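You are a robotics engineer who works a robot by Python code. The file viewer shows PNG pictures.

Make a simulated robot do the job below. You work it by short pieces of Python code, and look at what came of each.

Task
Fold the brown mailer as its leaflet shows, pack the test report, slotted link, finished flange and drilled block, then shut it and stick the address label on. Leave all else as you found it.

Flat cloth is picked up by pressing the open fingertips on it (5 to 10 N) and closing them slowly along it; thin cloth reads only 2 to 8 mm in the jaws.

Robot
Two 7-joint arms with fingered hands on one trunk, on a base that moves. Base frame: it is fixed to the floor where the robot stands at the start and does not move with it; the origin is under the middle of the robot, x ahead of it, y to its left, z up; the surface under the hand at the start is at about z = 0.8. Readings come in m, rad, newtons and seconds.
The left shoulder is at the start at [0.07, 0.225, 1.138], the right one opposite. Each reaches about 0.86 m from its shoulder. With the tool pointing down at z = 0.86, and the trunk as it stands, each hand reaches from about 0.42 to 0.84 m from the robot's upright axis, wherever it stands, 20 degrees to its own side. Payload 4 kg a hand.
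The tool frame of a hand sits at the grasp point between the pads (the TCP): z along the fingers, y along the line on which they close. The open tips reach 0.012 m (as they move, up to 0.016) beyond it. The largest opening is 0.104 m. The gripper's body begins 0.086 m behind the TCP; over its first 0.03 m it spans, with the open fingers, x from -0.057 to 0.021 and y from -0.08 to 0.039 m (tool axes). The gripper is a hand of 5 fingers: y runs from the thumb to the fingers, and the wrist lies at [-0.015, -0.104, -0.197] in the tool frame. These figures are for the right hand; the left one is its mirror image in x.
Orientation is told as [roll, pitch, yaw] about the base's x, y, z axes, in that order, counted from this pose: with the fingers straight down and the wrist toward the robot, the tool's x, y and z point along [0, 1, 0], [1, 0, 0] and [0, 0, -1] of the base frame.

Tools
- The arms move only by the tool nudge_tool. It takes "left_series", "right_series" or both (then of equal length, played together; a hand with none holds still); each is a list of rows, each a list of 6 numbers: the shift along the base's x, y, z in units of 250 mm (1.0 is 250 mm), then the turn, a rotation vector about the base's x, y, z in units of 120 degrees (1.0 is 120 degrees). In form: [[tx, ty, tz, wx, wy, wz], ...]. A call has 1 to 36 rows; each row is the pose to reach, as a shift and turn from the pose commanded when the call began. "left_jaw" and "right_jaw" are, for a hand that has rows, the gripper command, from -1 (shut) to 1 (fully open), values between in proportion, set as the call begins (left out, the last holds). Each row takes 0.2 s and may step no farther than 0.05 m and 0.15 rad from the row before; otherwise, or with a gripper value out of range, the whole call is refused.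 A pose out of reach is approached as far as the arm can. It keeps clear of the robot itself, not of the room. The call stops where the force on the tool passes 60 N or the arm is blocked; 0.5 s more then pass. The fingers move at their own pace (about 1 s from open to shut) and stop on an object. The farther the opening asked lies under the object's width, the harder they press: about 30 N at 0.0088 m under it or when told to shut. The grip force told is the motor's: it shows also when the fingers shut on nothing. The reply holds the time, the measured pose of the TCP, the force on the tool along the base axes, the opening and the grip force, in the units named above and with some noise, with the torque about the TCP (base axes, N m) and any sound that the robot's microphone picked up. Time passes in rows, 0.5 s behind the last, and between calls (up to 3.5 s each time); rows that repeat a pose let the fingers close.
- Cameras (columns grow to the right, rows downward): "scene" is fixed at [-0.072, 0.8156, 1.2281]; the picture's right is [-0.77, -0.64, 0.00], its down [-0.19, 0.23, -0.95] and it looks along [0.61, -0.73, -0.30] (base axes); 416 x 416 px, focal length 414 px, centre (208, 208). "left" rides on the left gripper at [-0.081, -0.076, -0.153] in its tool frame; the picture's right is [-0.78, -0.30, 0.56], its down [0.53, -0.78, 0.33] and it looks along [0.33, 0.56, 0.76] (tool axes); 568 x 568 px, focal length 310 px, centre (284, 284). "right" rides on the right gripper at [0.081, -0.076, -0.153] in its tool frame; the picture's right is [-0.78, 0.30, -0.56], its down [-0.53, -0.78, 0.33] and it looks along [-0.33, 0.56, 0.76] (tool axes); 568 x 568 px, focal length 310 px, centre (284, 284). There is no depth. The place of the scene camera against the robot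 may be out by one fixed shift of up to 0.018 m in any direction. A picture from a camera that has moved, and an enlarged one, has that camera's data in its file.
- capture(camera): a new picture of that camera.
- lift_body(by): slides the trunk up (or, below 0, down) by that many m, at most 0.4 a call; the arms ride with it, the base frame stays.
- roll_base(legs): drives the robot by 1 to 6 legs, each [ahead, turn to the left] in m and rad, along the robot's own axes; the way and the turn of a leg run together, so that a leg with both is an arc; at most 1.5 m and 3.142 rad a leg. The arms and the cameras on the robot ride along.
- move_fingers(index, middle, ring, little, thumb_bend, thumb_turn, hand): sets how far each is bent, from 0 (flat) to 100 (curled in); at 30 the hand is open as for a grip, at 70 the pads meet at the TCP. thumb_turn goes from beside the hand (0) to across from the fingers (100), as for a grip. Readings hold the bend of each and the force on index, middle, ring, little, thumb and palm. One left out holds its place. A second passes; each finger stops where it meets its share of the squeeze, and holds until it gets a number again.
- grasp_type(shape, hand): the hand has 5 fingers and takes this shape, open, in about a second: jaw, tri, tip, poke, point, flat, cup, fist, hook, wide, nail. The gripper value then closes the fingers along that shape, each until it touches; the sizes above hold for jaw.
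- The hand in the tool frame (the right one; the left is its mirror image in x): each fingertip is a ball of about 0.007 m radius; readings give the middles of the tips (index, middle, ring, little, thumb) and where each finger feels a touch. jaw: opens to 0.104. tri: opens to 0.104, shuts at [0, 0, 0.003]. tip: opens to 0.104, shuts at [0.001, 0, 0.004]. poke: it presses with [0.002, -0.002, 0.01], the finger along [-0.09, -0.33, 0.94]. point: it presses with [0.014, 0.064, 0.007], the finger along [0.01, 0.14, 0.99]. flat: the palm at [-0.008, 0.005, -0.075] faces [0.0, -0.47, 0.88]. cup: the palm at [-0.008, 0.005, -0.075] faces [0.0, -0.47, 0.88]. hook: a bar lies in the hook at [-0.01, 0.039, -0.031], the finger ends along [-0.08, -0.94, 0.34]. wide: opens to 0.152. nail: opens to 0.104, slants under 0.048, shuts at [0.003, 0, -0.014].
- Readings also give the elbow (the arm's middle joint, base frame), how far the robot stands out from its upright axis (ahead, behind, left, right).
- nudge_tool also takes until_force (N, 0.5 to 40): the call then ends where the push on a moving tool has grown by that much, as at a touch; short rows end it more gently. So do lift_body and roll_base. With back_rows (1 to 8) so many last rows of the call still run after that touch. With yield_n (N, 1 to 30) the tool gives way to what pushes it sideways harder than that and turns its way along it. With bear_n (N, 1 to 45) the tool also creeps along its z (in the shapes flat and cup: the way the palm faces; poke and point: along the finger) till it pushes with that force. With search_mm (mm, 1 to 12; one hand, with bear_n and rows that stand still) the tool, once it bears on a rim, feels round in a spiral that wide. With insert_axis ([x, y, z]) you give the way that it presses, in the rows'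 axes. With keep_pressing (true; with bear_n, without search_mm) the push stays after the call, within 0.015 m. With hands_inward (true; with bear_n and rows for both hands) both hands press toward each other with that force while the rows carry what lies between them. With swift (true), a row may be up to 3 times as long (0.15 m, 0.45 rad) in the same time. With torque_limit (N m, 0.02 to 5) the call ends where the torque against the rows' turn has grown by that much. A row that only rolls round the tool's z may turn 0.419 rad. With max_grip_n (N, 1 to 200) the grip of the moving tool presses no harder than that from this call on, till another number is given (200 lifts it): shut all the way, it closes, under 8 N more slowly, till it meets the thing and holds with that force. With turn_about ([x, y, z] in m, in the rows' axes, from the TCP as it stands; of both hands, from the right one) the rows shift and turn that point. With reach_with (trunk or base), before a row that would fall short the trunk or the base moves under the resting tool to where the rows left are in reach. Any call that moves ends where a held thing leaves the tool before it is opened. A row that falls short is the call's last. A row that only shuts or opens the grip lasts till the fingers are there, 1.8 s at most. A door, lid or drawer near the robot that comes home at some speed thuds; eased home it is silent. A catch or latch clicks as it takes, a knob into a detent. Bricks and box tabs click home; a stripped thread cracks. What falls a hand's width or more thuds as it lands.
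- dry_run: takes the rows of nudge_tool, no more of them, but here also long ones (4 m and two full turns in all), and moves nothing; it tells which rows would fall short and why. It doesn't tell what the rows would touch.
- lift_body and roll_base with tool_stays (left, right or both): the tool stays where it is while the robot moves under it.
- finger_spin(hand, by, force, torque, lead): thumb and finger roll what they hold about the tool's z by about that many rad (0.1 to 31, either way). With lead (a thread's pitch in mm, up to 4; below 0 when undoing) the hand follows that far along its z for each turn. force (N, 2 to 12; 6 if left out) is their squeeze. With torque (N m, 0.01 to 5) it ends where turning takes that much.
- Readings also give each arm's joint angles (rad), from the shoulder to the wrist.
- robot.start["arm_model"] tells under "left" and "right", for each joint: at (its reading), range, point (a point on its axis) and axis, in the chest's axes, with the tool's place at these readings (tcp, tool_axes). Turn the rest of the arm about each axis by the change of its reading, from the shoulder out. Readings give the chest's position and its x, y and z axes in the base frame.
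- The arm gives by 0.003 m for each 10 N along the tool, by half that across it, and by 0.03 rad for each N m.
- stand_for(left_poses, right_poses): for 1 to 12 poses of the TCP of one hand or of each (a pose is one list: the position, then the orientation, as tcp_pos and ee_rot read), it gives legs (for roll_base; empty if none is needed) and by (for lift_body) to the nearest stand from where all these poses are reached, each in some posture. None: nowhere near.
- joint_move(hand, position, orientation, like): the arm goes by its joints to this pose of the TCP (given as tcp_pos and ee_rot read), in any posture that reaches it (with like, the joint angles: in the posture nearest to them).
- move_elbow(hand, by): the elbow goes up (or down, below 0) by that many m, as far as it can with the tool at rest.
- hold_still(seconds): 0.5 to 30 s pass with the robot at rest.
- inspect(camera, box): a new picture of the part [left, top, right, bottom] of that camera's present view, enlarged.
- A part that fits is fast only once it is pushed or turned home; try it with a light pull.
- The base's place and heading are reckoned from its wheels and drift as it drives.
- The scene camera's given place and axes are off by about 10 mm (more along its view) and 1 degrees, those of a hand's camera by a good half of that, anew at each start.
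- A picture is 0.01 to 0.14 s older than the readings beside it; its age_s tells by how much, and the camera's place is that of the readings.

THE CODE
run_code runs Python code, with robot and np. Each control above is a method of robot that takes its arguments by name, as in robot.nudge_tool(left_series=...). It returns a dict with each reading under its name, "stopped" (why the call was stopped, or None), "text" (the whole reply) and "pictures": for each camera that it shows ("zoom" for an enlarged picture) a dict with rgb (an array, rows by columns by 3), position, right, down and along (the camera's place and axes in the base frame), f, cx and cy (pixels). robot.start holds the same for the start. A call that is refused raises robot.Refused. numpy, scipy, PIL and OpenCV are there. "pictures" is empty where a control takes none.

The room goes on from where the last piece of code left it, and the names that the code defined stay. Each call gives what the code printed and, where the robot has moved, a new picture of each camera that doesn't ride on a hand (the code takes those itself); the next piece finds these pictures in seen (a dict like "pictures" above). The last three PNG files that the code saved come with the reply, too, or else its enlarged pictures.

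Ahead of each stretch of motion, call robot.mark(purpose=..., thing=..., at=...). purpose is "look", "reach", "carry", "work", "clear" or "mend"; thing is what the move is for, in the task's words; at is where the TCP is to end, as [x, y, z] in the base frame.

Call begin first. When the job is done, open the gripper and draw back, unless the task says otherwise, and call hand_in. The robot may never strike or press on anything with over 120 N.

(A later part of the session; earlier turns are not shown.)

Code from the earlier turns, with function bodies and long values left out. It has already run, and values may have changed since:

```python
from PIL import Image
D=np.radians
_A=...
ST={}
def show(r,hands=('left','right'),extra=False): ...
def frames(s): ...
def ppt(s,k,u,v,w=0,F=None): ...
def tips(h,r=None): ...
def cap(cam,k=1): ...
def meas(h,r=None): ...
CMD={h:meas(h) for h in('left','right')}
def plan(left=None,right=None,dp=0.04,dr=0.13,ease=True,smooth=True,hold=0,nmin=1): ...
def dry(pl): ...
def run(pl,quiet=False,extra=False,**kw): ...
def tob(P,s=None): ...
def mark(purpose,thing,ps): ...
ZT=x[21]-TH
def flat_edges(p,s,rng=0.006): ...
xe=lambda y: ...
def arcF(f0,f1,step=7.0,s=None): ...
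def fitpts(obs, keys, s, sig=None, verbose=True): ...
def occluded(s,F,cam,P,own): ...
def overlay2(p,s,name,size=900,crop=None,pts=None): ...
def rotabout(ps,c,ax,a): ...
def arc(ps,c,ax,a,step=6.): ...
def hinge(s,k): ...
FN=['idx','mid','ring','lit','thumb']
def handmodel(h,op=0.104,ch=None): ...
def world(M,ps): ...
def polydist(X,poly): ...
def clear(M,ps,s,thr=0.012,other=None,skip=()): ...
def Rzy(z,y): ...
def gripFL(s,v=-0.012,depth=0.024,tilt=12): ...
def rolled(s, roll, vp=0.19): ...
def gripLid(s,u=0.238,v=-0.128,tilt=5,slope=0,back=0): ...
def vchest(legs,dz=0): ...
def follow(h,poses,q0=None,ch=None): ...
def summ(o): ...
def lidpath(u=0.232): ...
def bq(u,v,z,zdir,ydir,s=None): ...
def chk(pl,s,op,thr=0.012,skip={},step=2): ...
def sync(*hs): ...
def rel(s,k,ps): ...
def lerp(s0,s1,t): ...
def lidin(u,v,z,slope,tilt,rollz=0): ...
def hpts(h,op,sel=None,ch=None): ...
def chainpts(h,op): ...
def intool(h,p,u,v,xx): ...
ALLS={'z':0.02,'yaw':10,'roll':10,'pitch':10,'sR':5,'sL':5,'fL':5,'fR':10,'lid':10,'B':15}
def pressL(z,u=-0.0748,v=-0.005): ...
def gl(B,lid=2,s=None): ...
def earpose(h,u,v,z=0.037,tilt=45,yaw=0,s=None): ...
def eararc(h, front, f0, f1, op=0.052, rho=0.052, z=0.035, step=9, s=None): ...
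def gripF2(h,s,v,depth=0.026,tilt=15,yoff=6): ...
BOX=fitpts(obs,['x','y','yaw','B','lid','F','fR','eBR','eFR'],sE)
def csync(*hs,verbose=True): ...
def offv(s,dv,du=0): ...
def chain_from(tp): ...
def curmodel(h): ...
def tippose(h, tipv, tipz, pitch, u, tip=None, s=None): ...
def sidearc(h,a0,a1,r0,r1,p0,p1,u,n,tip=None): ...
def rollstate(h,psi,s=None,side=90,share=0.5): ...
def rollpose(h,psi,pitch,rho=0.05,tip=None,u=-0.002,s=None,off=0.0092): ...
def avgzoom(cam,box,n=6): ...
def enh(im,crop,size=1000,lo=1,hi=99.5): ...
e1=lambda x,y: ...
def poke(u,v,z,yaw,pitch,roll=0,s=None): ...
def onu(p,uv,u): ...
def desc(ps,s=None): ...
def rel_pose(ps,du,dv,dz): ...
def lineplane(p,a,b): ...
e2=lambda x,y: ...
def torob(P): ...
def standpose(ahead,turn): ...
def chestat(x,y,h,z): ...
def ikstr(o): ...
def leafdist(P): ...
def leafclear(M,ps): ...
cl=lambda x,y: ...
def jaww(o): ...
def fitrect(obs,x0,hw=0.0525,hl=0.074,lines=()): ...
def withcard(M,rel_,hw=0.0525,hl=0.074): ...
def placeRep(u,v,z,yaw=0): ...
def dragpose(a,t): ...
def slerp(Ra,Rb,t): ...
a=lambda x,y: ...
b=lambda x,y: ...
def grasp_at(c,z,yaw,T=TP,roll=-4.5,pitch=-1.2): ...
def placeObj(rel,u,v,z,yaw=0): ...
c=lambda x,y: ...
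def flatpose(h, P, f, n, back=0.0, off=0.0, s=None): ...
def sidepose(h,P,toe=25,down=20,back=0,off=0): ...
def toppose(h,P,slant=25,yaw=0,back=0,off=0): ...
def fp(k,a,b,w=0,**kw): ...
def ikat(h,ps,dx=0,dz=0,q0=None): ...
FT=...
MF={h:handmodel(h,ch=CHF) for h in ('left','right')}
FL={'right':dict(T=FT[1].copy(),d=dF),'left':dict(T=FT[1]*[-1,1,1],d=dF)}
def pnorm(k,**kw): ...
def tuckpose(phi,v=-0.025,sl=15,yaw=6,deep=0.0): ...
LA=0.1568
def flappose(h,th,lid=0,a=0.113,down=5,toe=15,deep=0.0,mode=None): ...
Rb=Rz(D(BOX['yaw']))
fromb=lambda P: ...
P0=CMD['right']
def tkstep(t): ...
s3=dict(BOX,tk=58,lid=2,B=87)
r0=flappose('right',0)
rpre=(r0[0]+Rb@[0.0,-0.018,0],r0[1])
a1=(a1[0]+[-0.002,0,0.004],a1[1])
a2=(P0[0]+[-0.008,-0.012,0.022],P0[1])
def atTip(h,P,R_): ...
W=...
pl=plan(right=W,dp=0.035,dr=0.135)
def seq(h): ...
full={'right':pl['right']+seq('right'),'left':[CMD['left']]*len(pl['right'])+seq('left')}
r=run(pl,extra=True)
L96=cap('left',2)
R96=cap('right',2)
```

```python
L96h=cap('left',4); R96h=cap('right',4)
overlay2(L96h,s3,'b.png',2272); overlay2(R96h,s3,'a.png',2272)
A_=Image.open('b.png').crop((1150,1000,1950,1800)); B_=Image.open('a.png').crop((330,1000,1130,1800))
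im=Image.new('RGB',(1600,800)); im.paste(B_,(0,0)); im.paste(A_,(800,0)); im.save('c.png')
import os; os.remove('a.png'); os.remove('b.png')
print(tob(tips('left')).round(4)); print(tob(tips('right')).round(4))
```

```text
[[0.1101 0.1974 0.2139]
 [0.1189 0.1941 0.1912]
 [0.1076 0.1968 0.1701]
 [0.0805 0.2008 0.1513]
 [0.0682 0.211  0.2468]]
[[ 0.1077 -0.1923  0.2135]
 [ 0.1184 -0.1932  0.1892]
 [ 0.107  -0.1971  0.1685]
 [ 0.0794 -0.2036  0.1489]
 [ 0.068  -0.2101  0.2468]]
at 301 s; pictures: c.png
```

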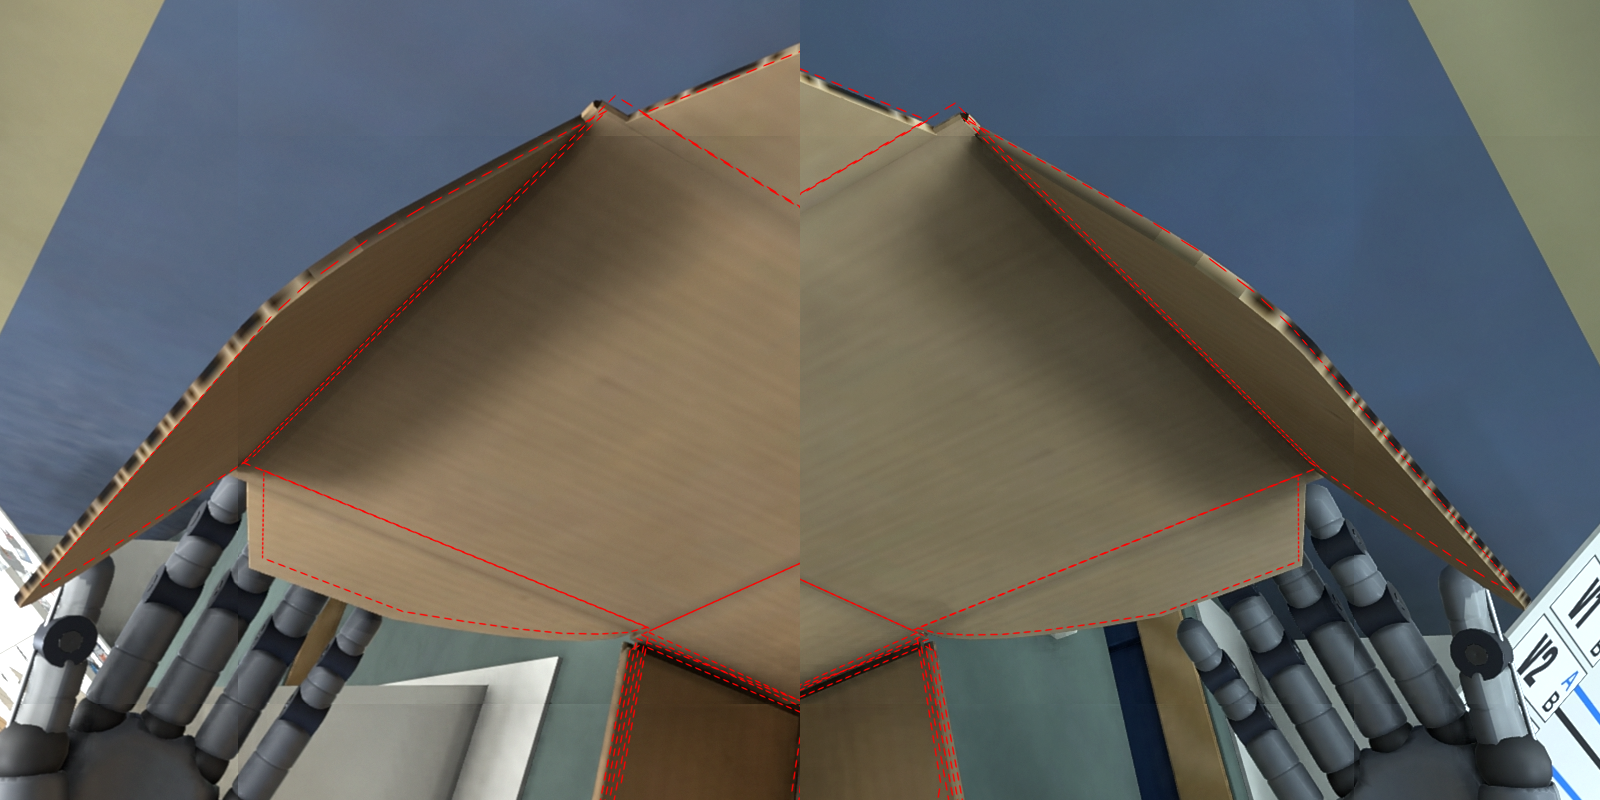

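```python
BOX.update(y=BOX['y']+0.0007,lid=3,tk=58,B=87); O=np.array([BOX['x'],BOX['y'],ZT])
def fpose(h,th,lid,B=88.7,**kw):
    b0=BOX['B']; BOX['B']=B
    try: return flappose(h,th,lid,**kw)
    finally: BOX['B']=b0
csync('left','right')
def st1(h):
    c0_=fpose(h,0,3,87,deep=-0.002)
    return [(c0_[0]+Rb@[0.002,0,0],c0_[1]),fpose(h,3,6,88.3,deep=0.0005),fpose(h,8,10,deep=0.001),fpose(h,16,13,deep=0.001)]
pl=plan(left=st1('left'),right=st1('right'),dp=0.009)
mark('work','mailer lid flaps',fpose('right',97,16))
r=run(pl,extra=True)
s4=dict(BOX,B=88.7,lid=13,fL=12,fR=12)
L97=cap('left',2); R97=cap('right',2); overlay2(L97,s4,'b.png',1136); overlay2(R97,s4,'a.png',1136)
```

```text
cmd-meas left [ 1.6 -0.7  1. ] [-0.2 -0.1  0.2]
  cmd-meas right [-0.9 -0.6  0.9] [0.2 0.  0.4]
  err left [-0.1  1.5  0.2] 0.6
  err right [ 2.5 -0.6 -0.4] 0.8
t 302.9 stopped: None
  left p [ 0.5412 -0.0946  1.0062] rpy [-88.4   4.8  14.1] F [0.6, 2.0, 0.7] T [0.12, -0.04, 0.12] op 0.0 g 0.0 ff [0.0, 0.1, 2.4, 0.0, 0.0, 0.1]
    q [0.03, 0.717, -0.585, 1.922, 2.032, -0.094, 0.182] elbow [0.1299, 0.2345, 1.0389] bend [0.0, 0.0, 0.0, 3.0, 70.0, 0.0] 
    tips [[-0.011, 0.0966, -0.0241], [0.0109, 0.1085, -0.0209], [0.0329, 0.0984, -0.0253], [0.0531, 0.0736, -0.0326], [-0.0406, 0.0561, -0.0466]]
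  right p [ 0.5496 -0.3589  1.0056] rpy [ 88.8   4.6 -12.3] F [0.1, -2.3, 0.3] T [-0.14, -0.08, -0.1] op 0.0 g 0.1 ff [0.1, 0.0, 2.2, 0.0, 0.0, 0.0]
    q [-0.218, 0.915, -0.356, 1.932, 0.098, 0.206, 2.238] elbow [0.1494, -0.6847, 1.089] bend [1.0, 0.0, 0.0, 0.0, 32.0, 0.0] 
    tips [[0.012, 0.0941, -0.0205], [-0.0111, 0.1069, -0.0186], [-0.0322, 0.0982, -0.0247], [-0.055, 0.0749, -0.036], [0.0414, 0.0562, -0.047]]
   left_touch : [None, None, [0.0333, 0.0867, -0.0299], None, None]
   right_touch : [None, None, [-0.0339, 0.0879, -0.0282], None, None]
   left joints allow a turn about the tool's z of : [3.142, 0.0]
   right joints allow a turn about the tool's z of : [0.524, -6.283]
  >> ["left joints allow a turn about the tool's z of: [3.142, 0.0]", "right joints allow a turn about the tool's z of: [0.524, -6.283]"]
at 303 s; pictures: scene, b.png, a.png
```

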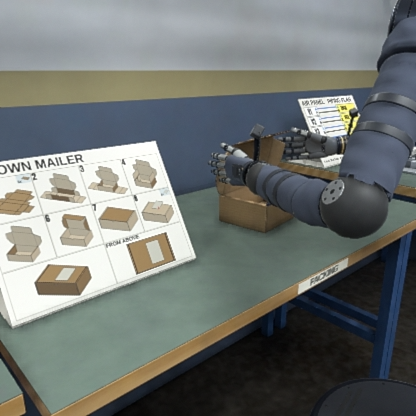

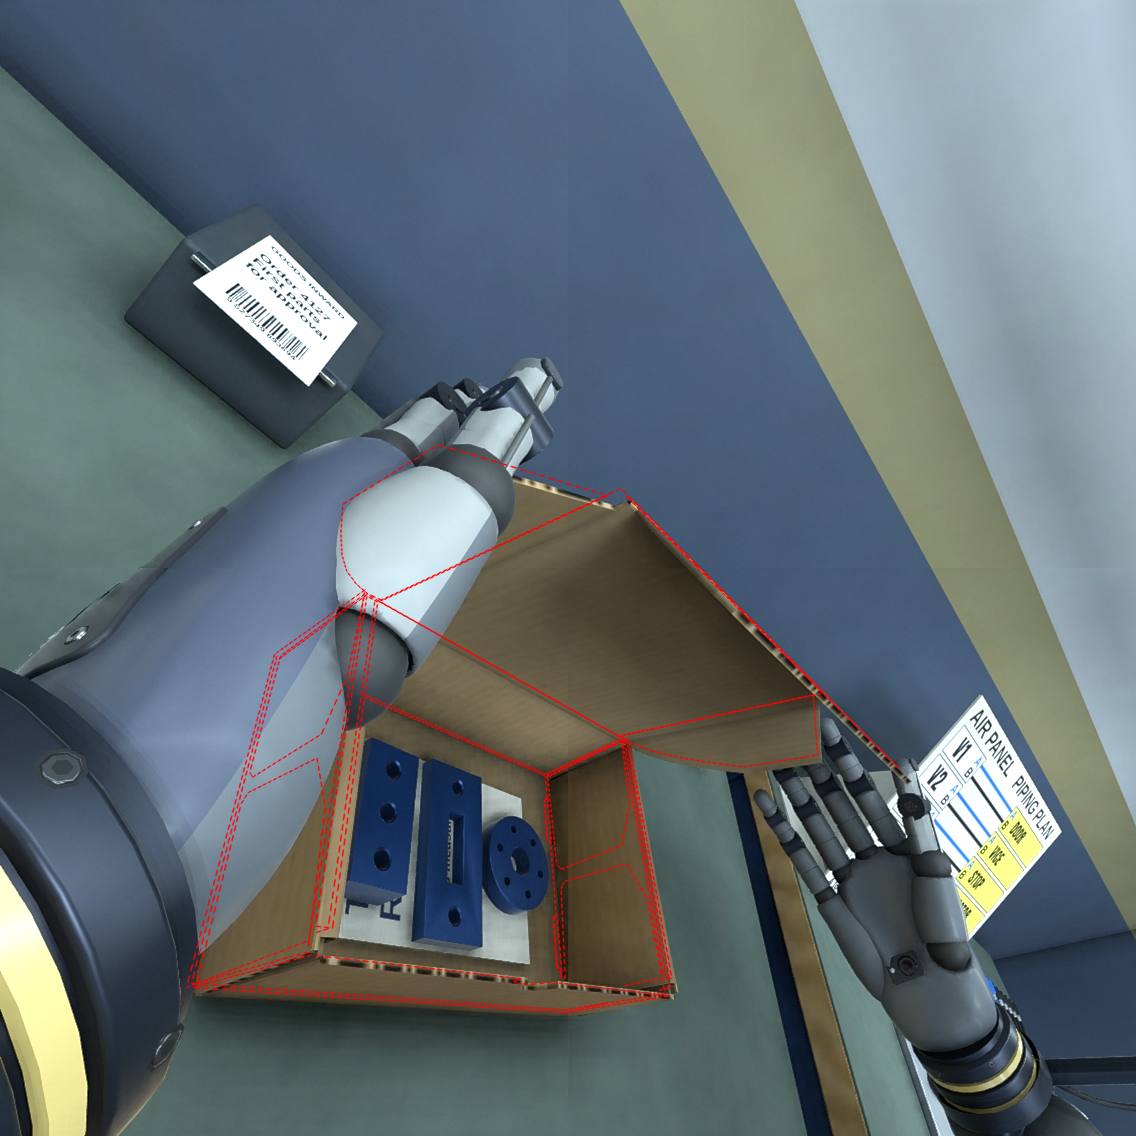

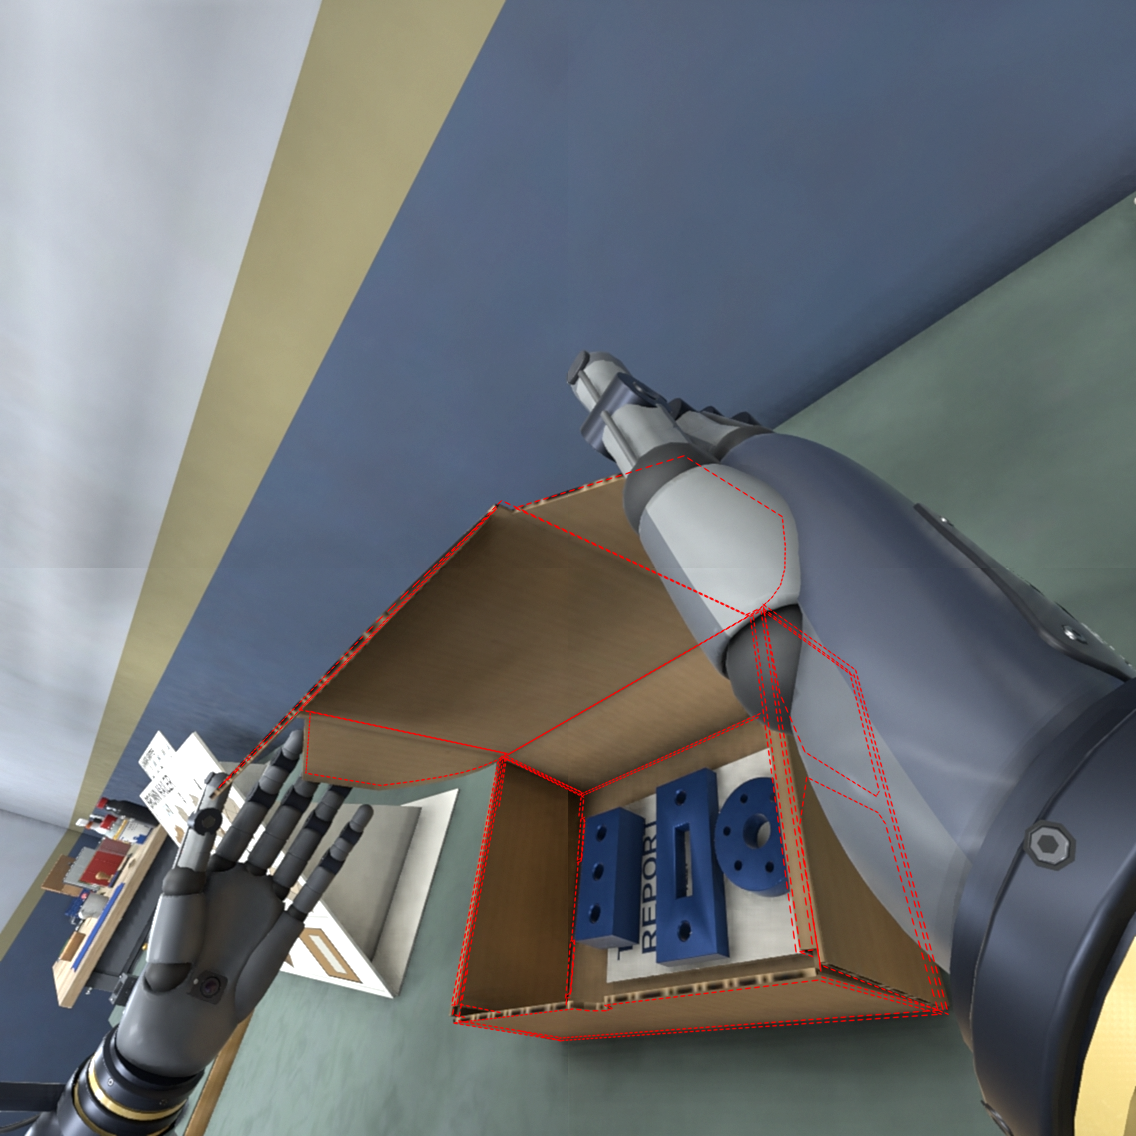

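```python
def st2(h): return [fpose(h,27,13.5,deep=0.002),fpose(h,42,14,deep=0.002),fpose(h,60,14.5,deep=0.002,mode='e')]
pl=plan(left=st2('left'),right=st2('right'),dp=0.009)
r=run(pl,extra=True)
s4=dict(BOX,B=88.7,lid=14.5,fL=59,fR=59)
L98=cap('left',2); R98=cap('right',2); overlay2(L98,s4,'b.png',1136); overlay2(R98,s4,'a.png',1136)
def touches(h): 
    p0,R0=meas(h); return {FN[i]:tob(np.array(t)@R0.T+p0).round(4).tolist() for i,t in enumerate(ST.get(h+'_touch') or []) if t is not None}
print(touches('left'),touches('right'))
```

```text
err left [0.5 0.1 0.2] 0.8
  err right [-0.   0.2 -0.3] 0.9
t 305.0 stopped: None
  left p [ 0.4999 -0.1287  0.9958] rpy [-88.2   4.5  14.2] F [0.6, 2.3, 1.3] T [0.16, -0.13, 0.17] op 0.0 g 0.1 ff [0.0, 0.0, 3.1, 0.0, 0.0, 0.0]
    q [-0.066, 0.695, -0.635, 2.005, 1.969, -0.002, 0.141] elbow [0.1043, 0.2202, 1.0324] bend [0.0, 0.0, 0.0, 3.0, 70.0, 0.0] 
    tips [[-0.011, 0.0966, -0.0241], [0.0109, 0.1085, -0.0209], [0.0317, 0.0982, -0.0241], [0.0531, 0.0736, -0.0326], [-0.0406, 0.0561, -0.0466]]
  right p [ 0.5038 -0.3272  0.9953] rpy [ 88.8   4.6 -12.4] F [-0.5, -2.3, 1.2] T [-0.12, -0.08, -0.12] op 0.0 g 0.1 ff [0.1, 0.0, 1.8, 0.1, 0.0, 0.0]
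    q [-0.356, 0.815, -0.319, 2.03, 0.061, 0.159, 2.131] elbow [0.1132, -0.6675, 1.0744] bend [1.0, 0.0, 0.0, 0.0, 32.0, 0.0] 
    tips [[0.012, 0.0941, -0.0205], [-0.0111, 0.1069, -0.0186], [-0.0334, 0.0975, -0.0243], [-0.055, 0.0749, -0.036], [0.0414, 0.0562, -0.047]]
   left_touch : [None, None, [0.0327, 0.0951, -0.0214], None, None]
   right_touch : [None, None, [-0.0331, 0.0893, -0.0246], None, None]
   left joints allow a turn about the tool's z of : [3.142, 0.0]
   right joints allow a turn about the tool's z of : [0.873, -6.109]
  >> ["left joints allow a turn about the tool's z of: [3.142, 0.0]", "right joints allow a turn about the tool's z of: [0.873, -6.109]"]
{'ring': [0.0099, 0.1419, 0.1565]} {'ring': [0.0025, -0.1441, 0.1558]}
at 305 s; pictures: scene, b.png, a.png
```

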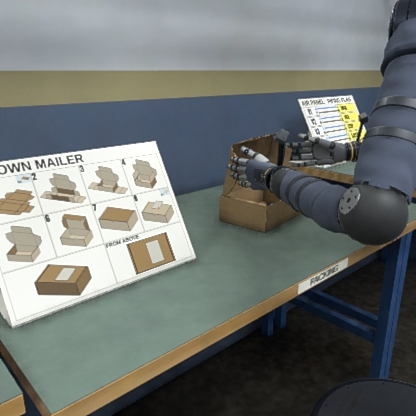

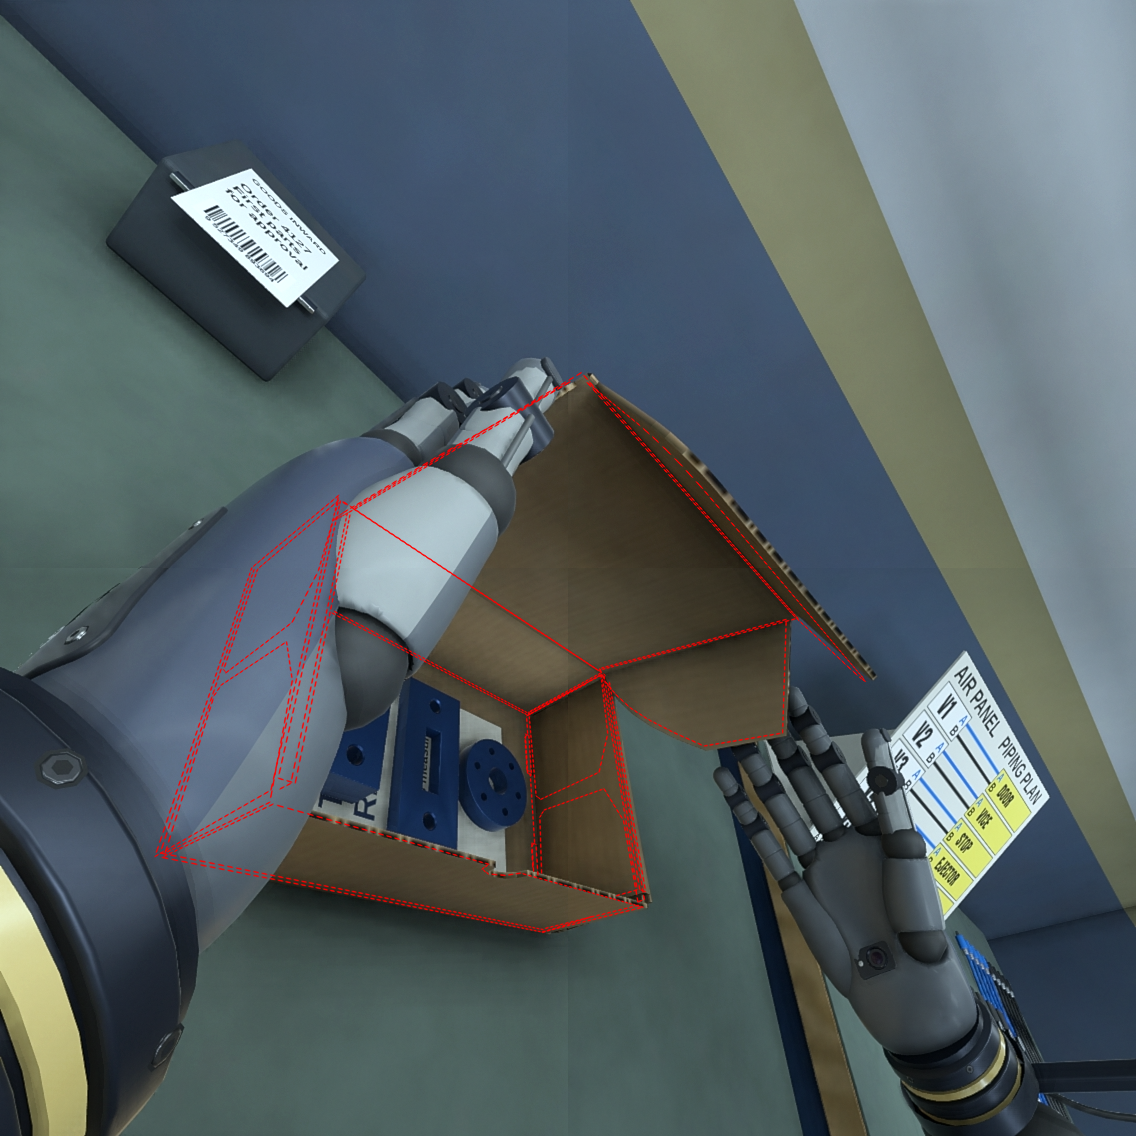

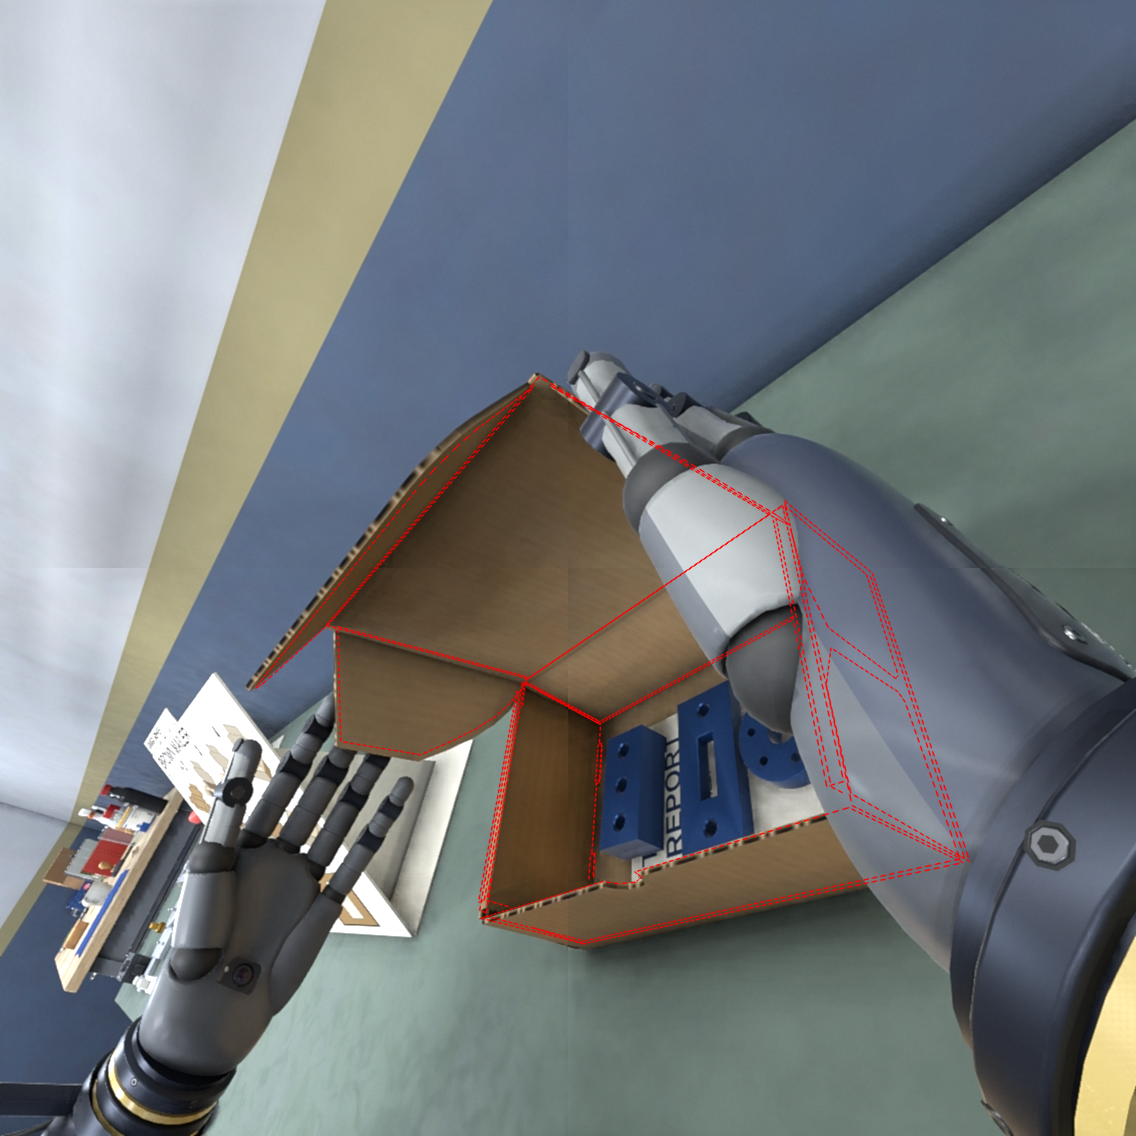

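```python
BOX.update(tk=55)
def sidepose2(h,P,toe,down,sup=0):
    sg=1 if h=='right' else -1
    f=np.array([np.cos(D(toe))*np.cos(D(down)),sg*np.sin(D(toe)),-np.cos(D(toe))*np.sin(D(down))])
    n=np.array([0,sg,0.]); n-=f*(n@f); n/=np.linalg.norm(n); up=np.cross(f,n)*sg
    return flatpose(h,P,f,n*np.cos(D(sup))+up*np.sin(D(sup)))
def fpose2(h,th,lid,down,toe,sup=0,a=0.113,s_=0.0428,deep=0.0015):
    kk,sg=('fR',-1) if h=='right' else ('fL',1)
    P=fp(kk,LA+a,sg*(0.1124+s_),-0.0085,**{kk:th,'lid':lid,'B':88.7})-[0,sg*deep,0]
    return sidepose2(h,P,toe,down,sup)
KEY=[(75,15,6,15,0),(88,15.5,9,16,1),(97,17,13,18,2),(97,27,22,20,4),(97,38,32,22,5),(97,48,41,22,5),(97,58,50,22,5)]
for th,l_,dn,toe,sup in KEY:
    ps=fpose2('right',th,l_,dn,toe,sup); s_=dict(BOX,B=88.7,lid=l_,fR=th,fL=th); R_,t_=frames(s_)['fR']
    X=((FT@ps[1].T+ps[0])-t_)@R_
    print(th,l_,' '.join('(a%.0f s%.0f gap%.1f)'%((x[0]-LA)*1e3,(-x[1]-0.1124)*1e3,(-x[2]-0.0085)*1e3) for x in X[:4]),'|',clear(MF['right'],ps,s_,0.014,skip=('fR','lid')))
WW={h:[fpose2(h,*k_) for k_ in KEY] for h in ('left','right')}
pl=plan(left=WW['left'],right=WW['right'],dp=0.01,dr=0.07); print(len(pl['left'])); dry(pl)
print(tob(WW['right'][0][0]-CMD['right'][0]+O))
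```

```text
75 15 (a138 s45 gap0.5) (a113 s42 gap-1.4) (a95 s58 gap-3.7) (a84 s90 gap-5.4) | 
88 15.5 (a138 s43 gap1.7) (a113 s43 gap-1.5) (a96 s60 gap-0.4) (a87 s91 gap5.1) | 
97 17 (a138 s40 gap2.2) (a113 s43 gap-1.5) (a98 s61 gap2.4) (a92 s92 gap13.3) | 
97 27 (a136 s32 gap2.2) (a113 s43 gap-1.5) (a105 s65 gap2.5) (a109 s96 gap13.6) | 
97 38 (a130 s24 gap2.0) (a113 s43 gap-1.5) (a114 s67 gap2.6) (a129 s94 gap13.8) | 
97 48 (a124 s20 gap1.5) (a113 s43 gap-1.5) (a121 s65 gap2.4) (a145 s86 gap12.8) | 
97 58 (a116 s18 gap1.2) (a113 s43 gap-1.5) (a128 s61 gap1.9) (a158 s73 gap11.3) | eFR:ringtip 13, sR:ringtip 10, pR:ringtip 9, iR:ringtip 9
15
every row is in reach
left fingertips at the last pose, as now bent (base frame): [[0.548, -0.109, 0.927], [0.538, -0.112, 0.904], [0.515, -0.111, 0.899], [0.482, -0.108, 0.905], [0.543, -0.088, 0.977]]
right fingertips at the last pose, as now bent (base frame): [[0.554, -0.345, 0.928], [0.543, -0.34, 0.905], [0.519, -0.341, 0.9], [0.487, -0.352, 0.903], [0.551, -0.367, 0.977]]
[-0.0061  0.0123  0.0056]
at 305 s; pictures: scene
```

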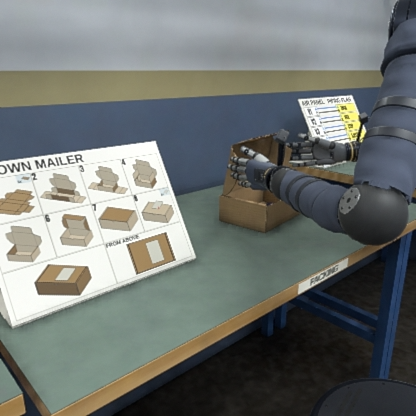

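```python
for h,kk in (('left','fL'),('right','fR')):
    R_,t_=frames(s4)[kk]; X=((FT*([-1,1,1] if h=='left' else 1))@CMD[h][1].T+CMD[h][0]-t_)@R_; print(h,[(round((x[0]-LA)*1e3),round((abs(x[1])-0.1124)*1e3),round((-x[2]-0.0085)*1e3,1)) for x in X[:3]])
A0=0.1095
K1=[(73,15,6,15,0),(86,15.5,8,16,1),(97,17,12,18,2)]
WW={h:[fpose2(h,*k_,a=A0,s_=0.044,deep=d_) for k_,d_ in zip(K1,(0.0,0.001,0.0015))] for h in ('left','right')}
pl=plan(left=WW['left'],right=WW['right'],dp=0.009,dr=0.07)
r=run(pl,extra=True)
s4=dict(BOX,B=88.7,lid=17,fL=97,fR=97)
L99=cap('left',2); R99=cap('right',2); overlay2(L99,s4,'b.png',1136); overlay2(R99,s4,'a.png',1136)
print(touches('left'),touches('right'))
```

```text
left [(133, 49, np.float64(0.1)), (107, 45, np.float64(-0.6)), (89, 59, np.float64(-6.8))]
right [(133, 49, np.float64(0.1)), (107, 45, np.float64(-0.6)), (89, 59, np.float64(-6.8))]
  err left [-0.2  0.  -0.3] 0.6
  err right [ 1.4 -0.6  0.2] 1.1
t 306.9 stopped: None
  left p [ 0.4871 -0.1519  1.0065] rpy [-89.2  12.8  11.7] F [0.4, 2.0, 0.2] T [0.08, -0.02, 0.19] op 0.0 g 0.1 ff [0.1, 0.9, 0.8, 0.1, 0.1, 0.0]
    q [0.227, 0.864, -1.025, 2.087, 2.258, 0.232, 0.136] elbow [0.1648, 0.2667, 1.0774] bend [0.0, 0.0, 0.0, 2.0, 70.0, 0.0] 
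    tips [[-0.011, 0.0966, -0.0241], [0.0105, 0.1083, -0.0223], [0.0331, 0.0967, -0.0231], [0.0531, 0.0736, -0.0326], [-0.0406, 0.0561, -0.0466]]
  right p [ 0.4921 -0.3055  1.007 ] rpy [89.7 12.5 -9.7] F [0.0, -1.4, 0.1] T [-0.04, -0.08, -0.19] op 0.0 g 0.1 ff [0.3, 1.4, 0.1, 0.0, 0.0, 0.1]
    q [-0.318, 0.883, -0.394, 2.122, 0.136, 0.04, 2.204] elbow [0.1254, -0.6795, 1.0857] bend [0.0, 0.0, 0.0, 0.0, 32.0, 0.0] 
    tips [[0.0121, 0.0949, -0.0229], [-0.0106, 0.1072, -0.0216], [-0.0333, 0.0967, -0.0242], [-0.055, 0.0749, -0.036], [0.0414, 0.0562, -0.047]]
   left_touch : [None, [0.0096, 0.108, -0.0161], [0.0336, 0.0965, -0.0171], None, None]
   right_touch : [[0.0117, 0.0938, -0.0165], [-0.0101, 0.1063, -0.015], None, None, None]
   left joints allow a turn about the tool's z of : [0.175, -3.142]
   right joints allow a turn about the tool's z of : [3.142, -6.283]
  >> ["left joints allow a turn about the tool's z of: [0.175, -3.142]", "right joints allow a turn about the tool's z of: [3.142, -6.283]"]
{'mid': [0.0103, 0.1112, 0.1736], 'ring': [-0.0062, 0.1095, 0.1527]} {'idx': [0.0025, -0.1113, 0.1982], 'mid': [0.0101, -0.1113, 0.1742]}
at 307 s; pictures: scene, b.png, a.png
```

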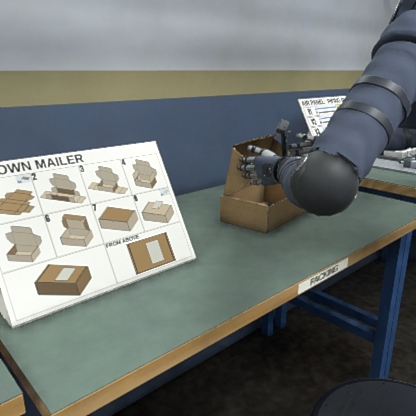

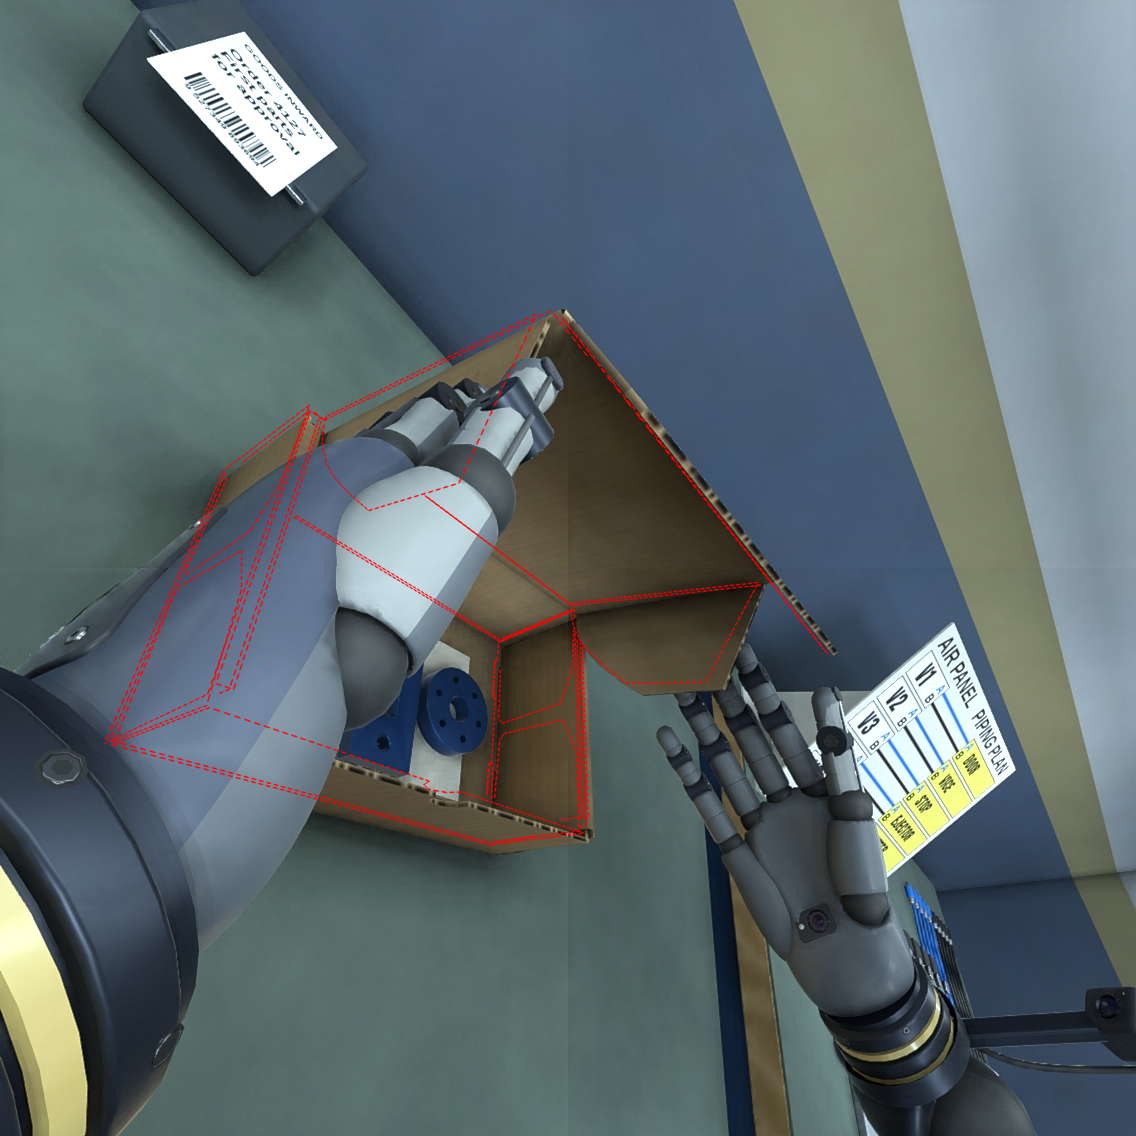

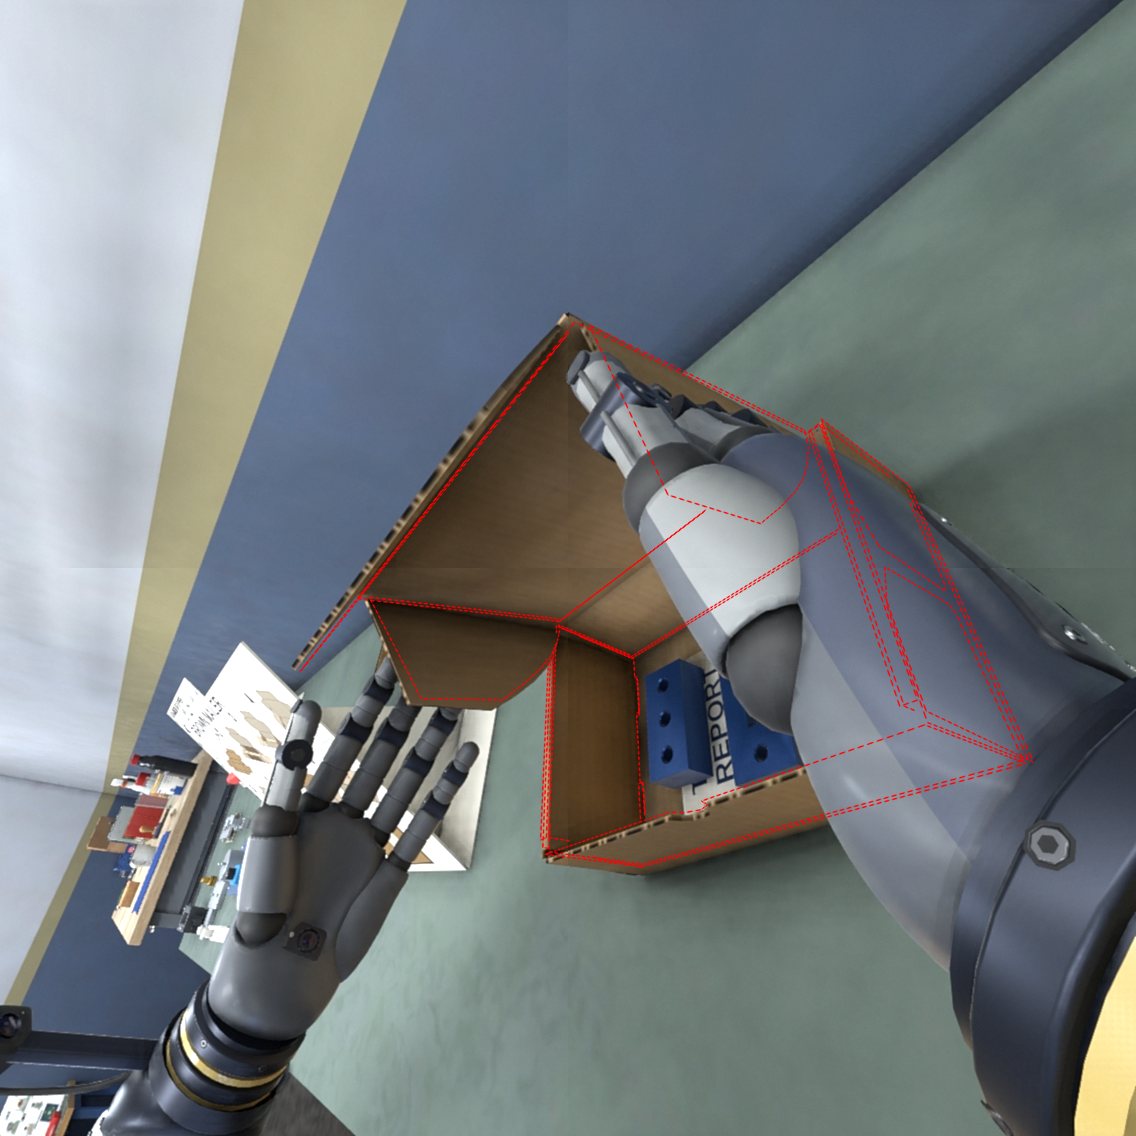

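```python
L99h=cap('left',4); R99h=cap('right',4)
enh(L99h['rgb'],(900,1100,1700,1750),1200).save('a.png'); enh(R99h['rgb'],(600,1130,1400,1780),1200).save('b.png')
```

```text
at 307 s; pictures: a.png, b.png
```

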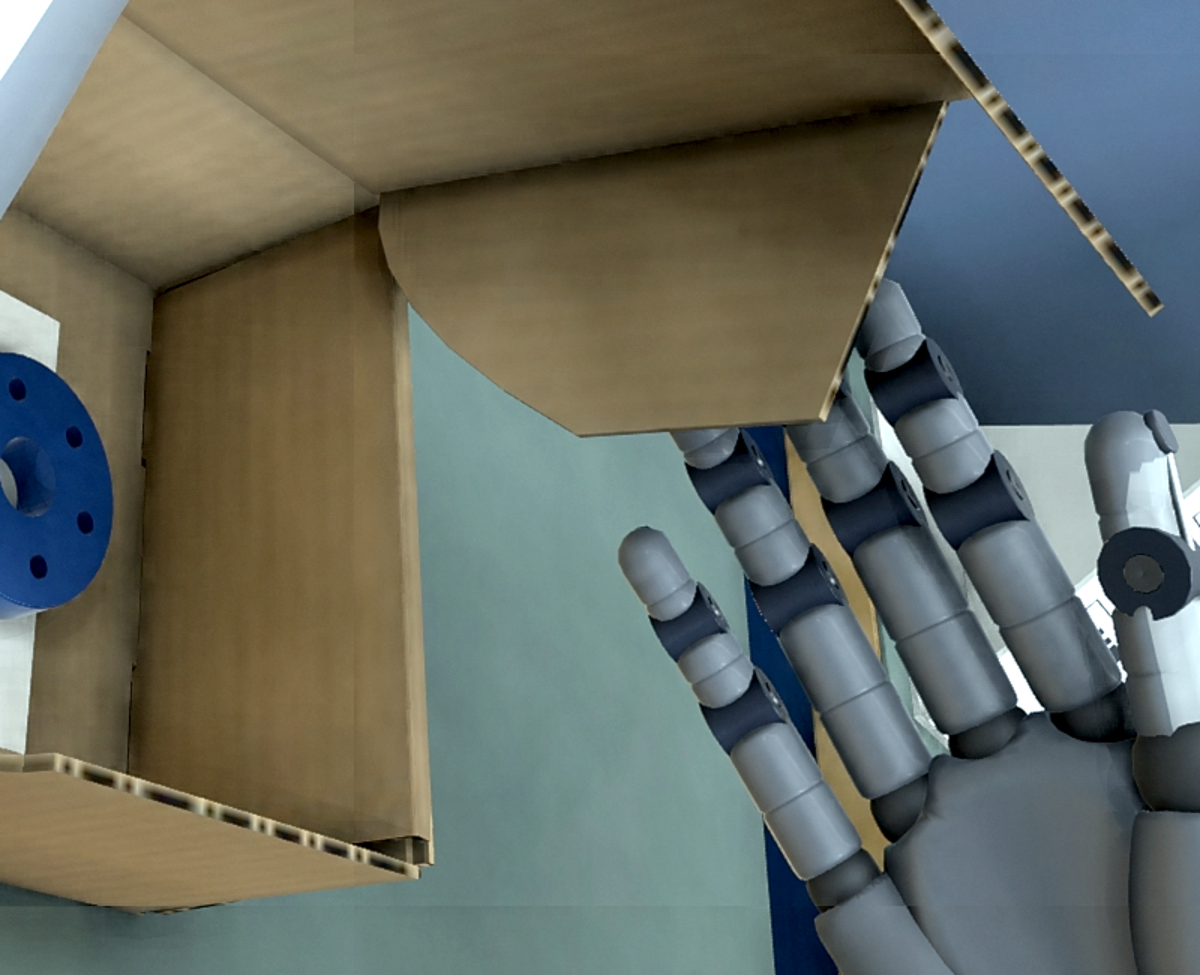

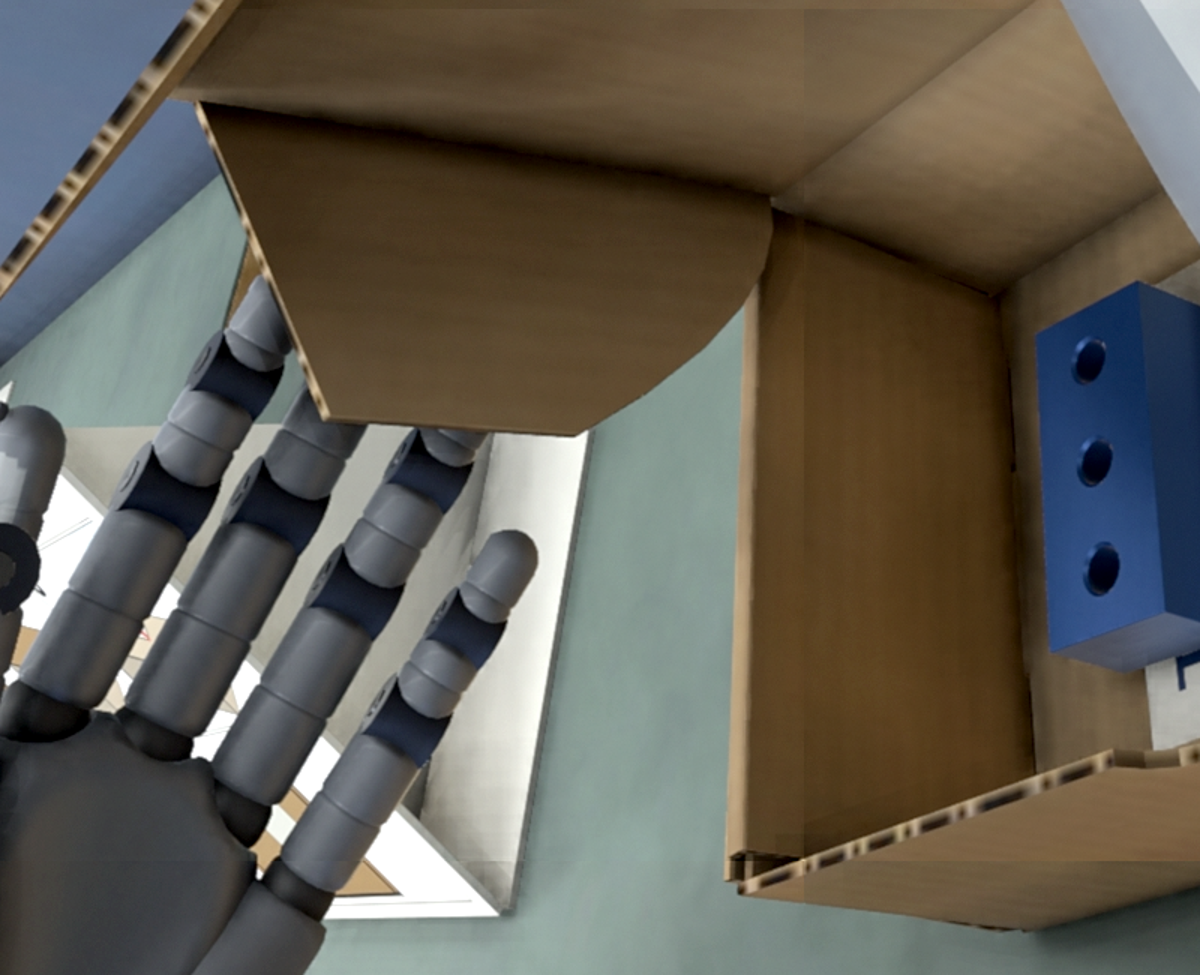

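```python
cl=lambda x,y:np.array((900+x/1.5,1100+y/1.5)); cr_=lambda x,y:np.array((600+x/1.5,1130+y/1.5))
obs=[(L99h,('fR',0.2254,-0.1809,0.0015),cl(581,436)),(L99h,('fR',0.2807,-0.1807,0.0015),cl(819,419)),(L99h,('fR',0.3047,-0.1139,0.0015),cl(942,103)),(L99h,('fR',0.1591,-0.1139,0.0015),cl(380,195)),(L99h,('F',-0.1568,-0.1204),cl(420,872)),(L99h,('base',0.0773,-0.114,0.0015),cl(157,291)),
(R99h,('fL',0.2254,0.1809,0.0015),cr_(575,435)),(R99h,('fL',0.2807,0.1807,0.0015),cr_(330,419)),(R99h,('fL',0.3047,0.1139,0.0015),cr_(202,103)),(R99h,('fL',0.1591,0.1139,0.0015),cr_(771,198)),(R99h,('F',-0.1568,0.1204),cr_(738,888)),(R99h,('base',0.0773,0.114,0.0015),cr_(995,295))]
s5=fitpts(obs,['x','y','yaw','B','F','lid','fL','fR'],dict(s4,fL=94,fR=94),sig=ALLS); print(BOX['x'],BOX['y'],BOX['yaw'])
```

```text
{'x': 0.5695, 'y': -0.2295, 'yaw': 1.7, 'B': 90.1, 'F': 88.8, 'lid': 12.0, 'fL': 92.3, 'fR': 89.8} res mm [0.9 0.4 0.7 1.8 1.8 3.6 0.8 0.7 0.9 2.3 1.3 5.1]
0.5770867098770889 -0.22645084932641632 1.27095750175058
at 307 s; pictures: none, as the robot has not moved
```

```python
obs2=[o for o in obs if o[1][0]!='base']+[(L99h,('F',-0.1568,-0.011),cl(57,757)),(R99h,('F',-0.1568,0.011),cr_(1112,753)),(L99h,('base',-0.080,-0.1204,-0.001),cl(140,912)),(R99h,('base',-0.080,0.1204,-0.001),cr_(1028,931))]
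s5=fitpts(obs2,['x','y','yaw','B','F','lid','fL','fR','pitch'],dict(s4,fL=94,fR=94),sig=dict(ALLS,pitch=2,fL=3,fR=3,B=1.5,F=1.5))
overlay2(L99,s5,'b.png',1136); overlay2(R99,s5,'a.png',1136)
for st in (s4,s5): print(tob(hinge(st,'lid')[0]).round(4), tob(ppt(st,'lid',0.3112,0)).round(4))
```

```text
{'x': 0.5713, 'y': -0.2297, 'yaw': 1.7, 'B': 91.5, 'F': 87.4, 'lid': 10.9, 'fL': 91.8, 'fR': 90.2, 'pitch': 0.3} res mm [1.3 0.3 1.  2.  1.5 1.  0.5 1.3 2.8 1.  1.4 2.2 3.3 3.3]
[ 0.0806 -0.      0.0791] [0.0388 0.     0.2277]
[ 0.0713 -0.0026  0.0787] [ 0.039  -0.0028  0.2297]
at 307 s; pictures: b.png, a.png
```

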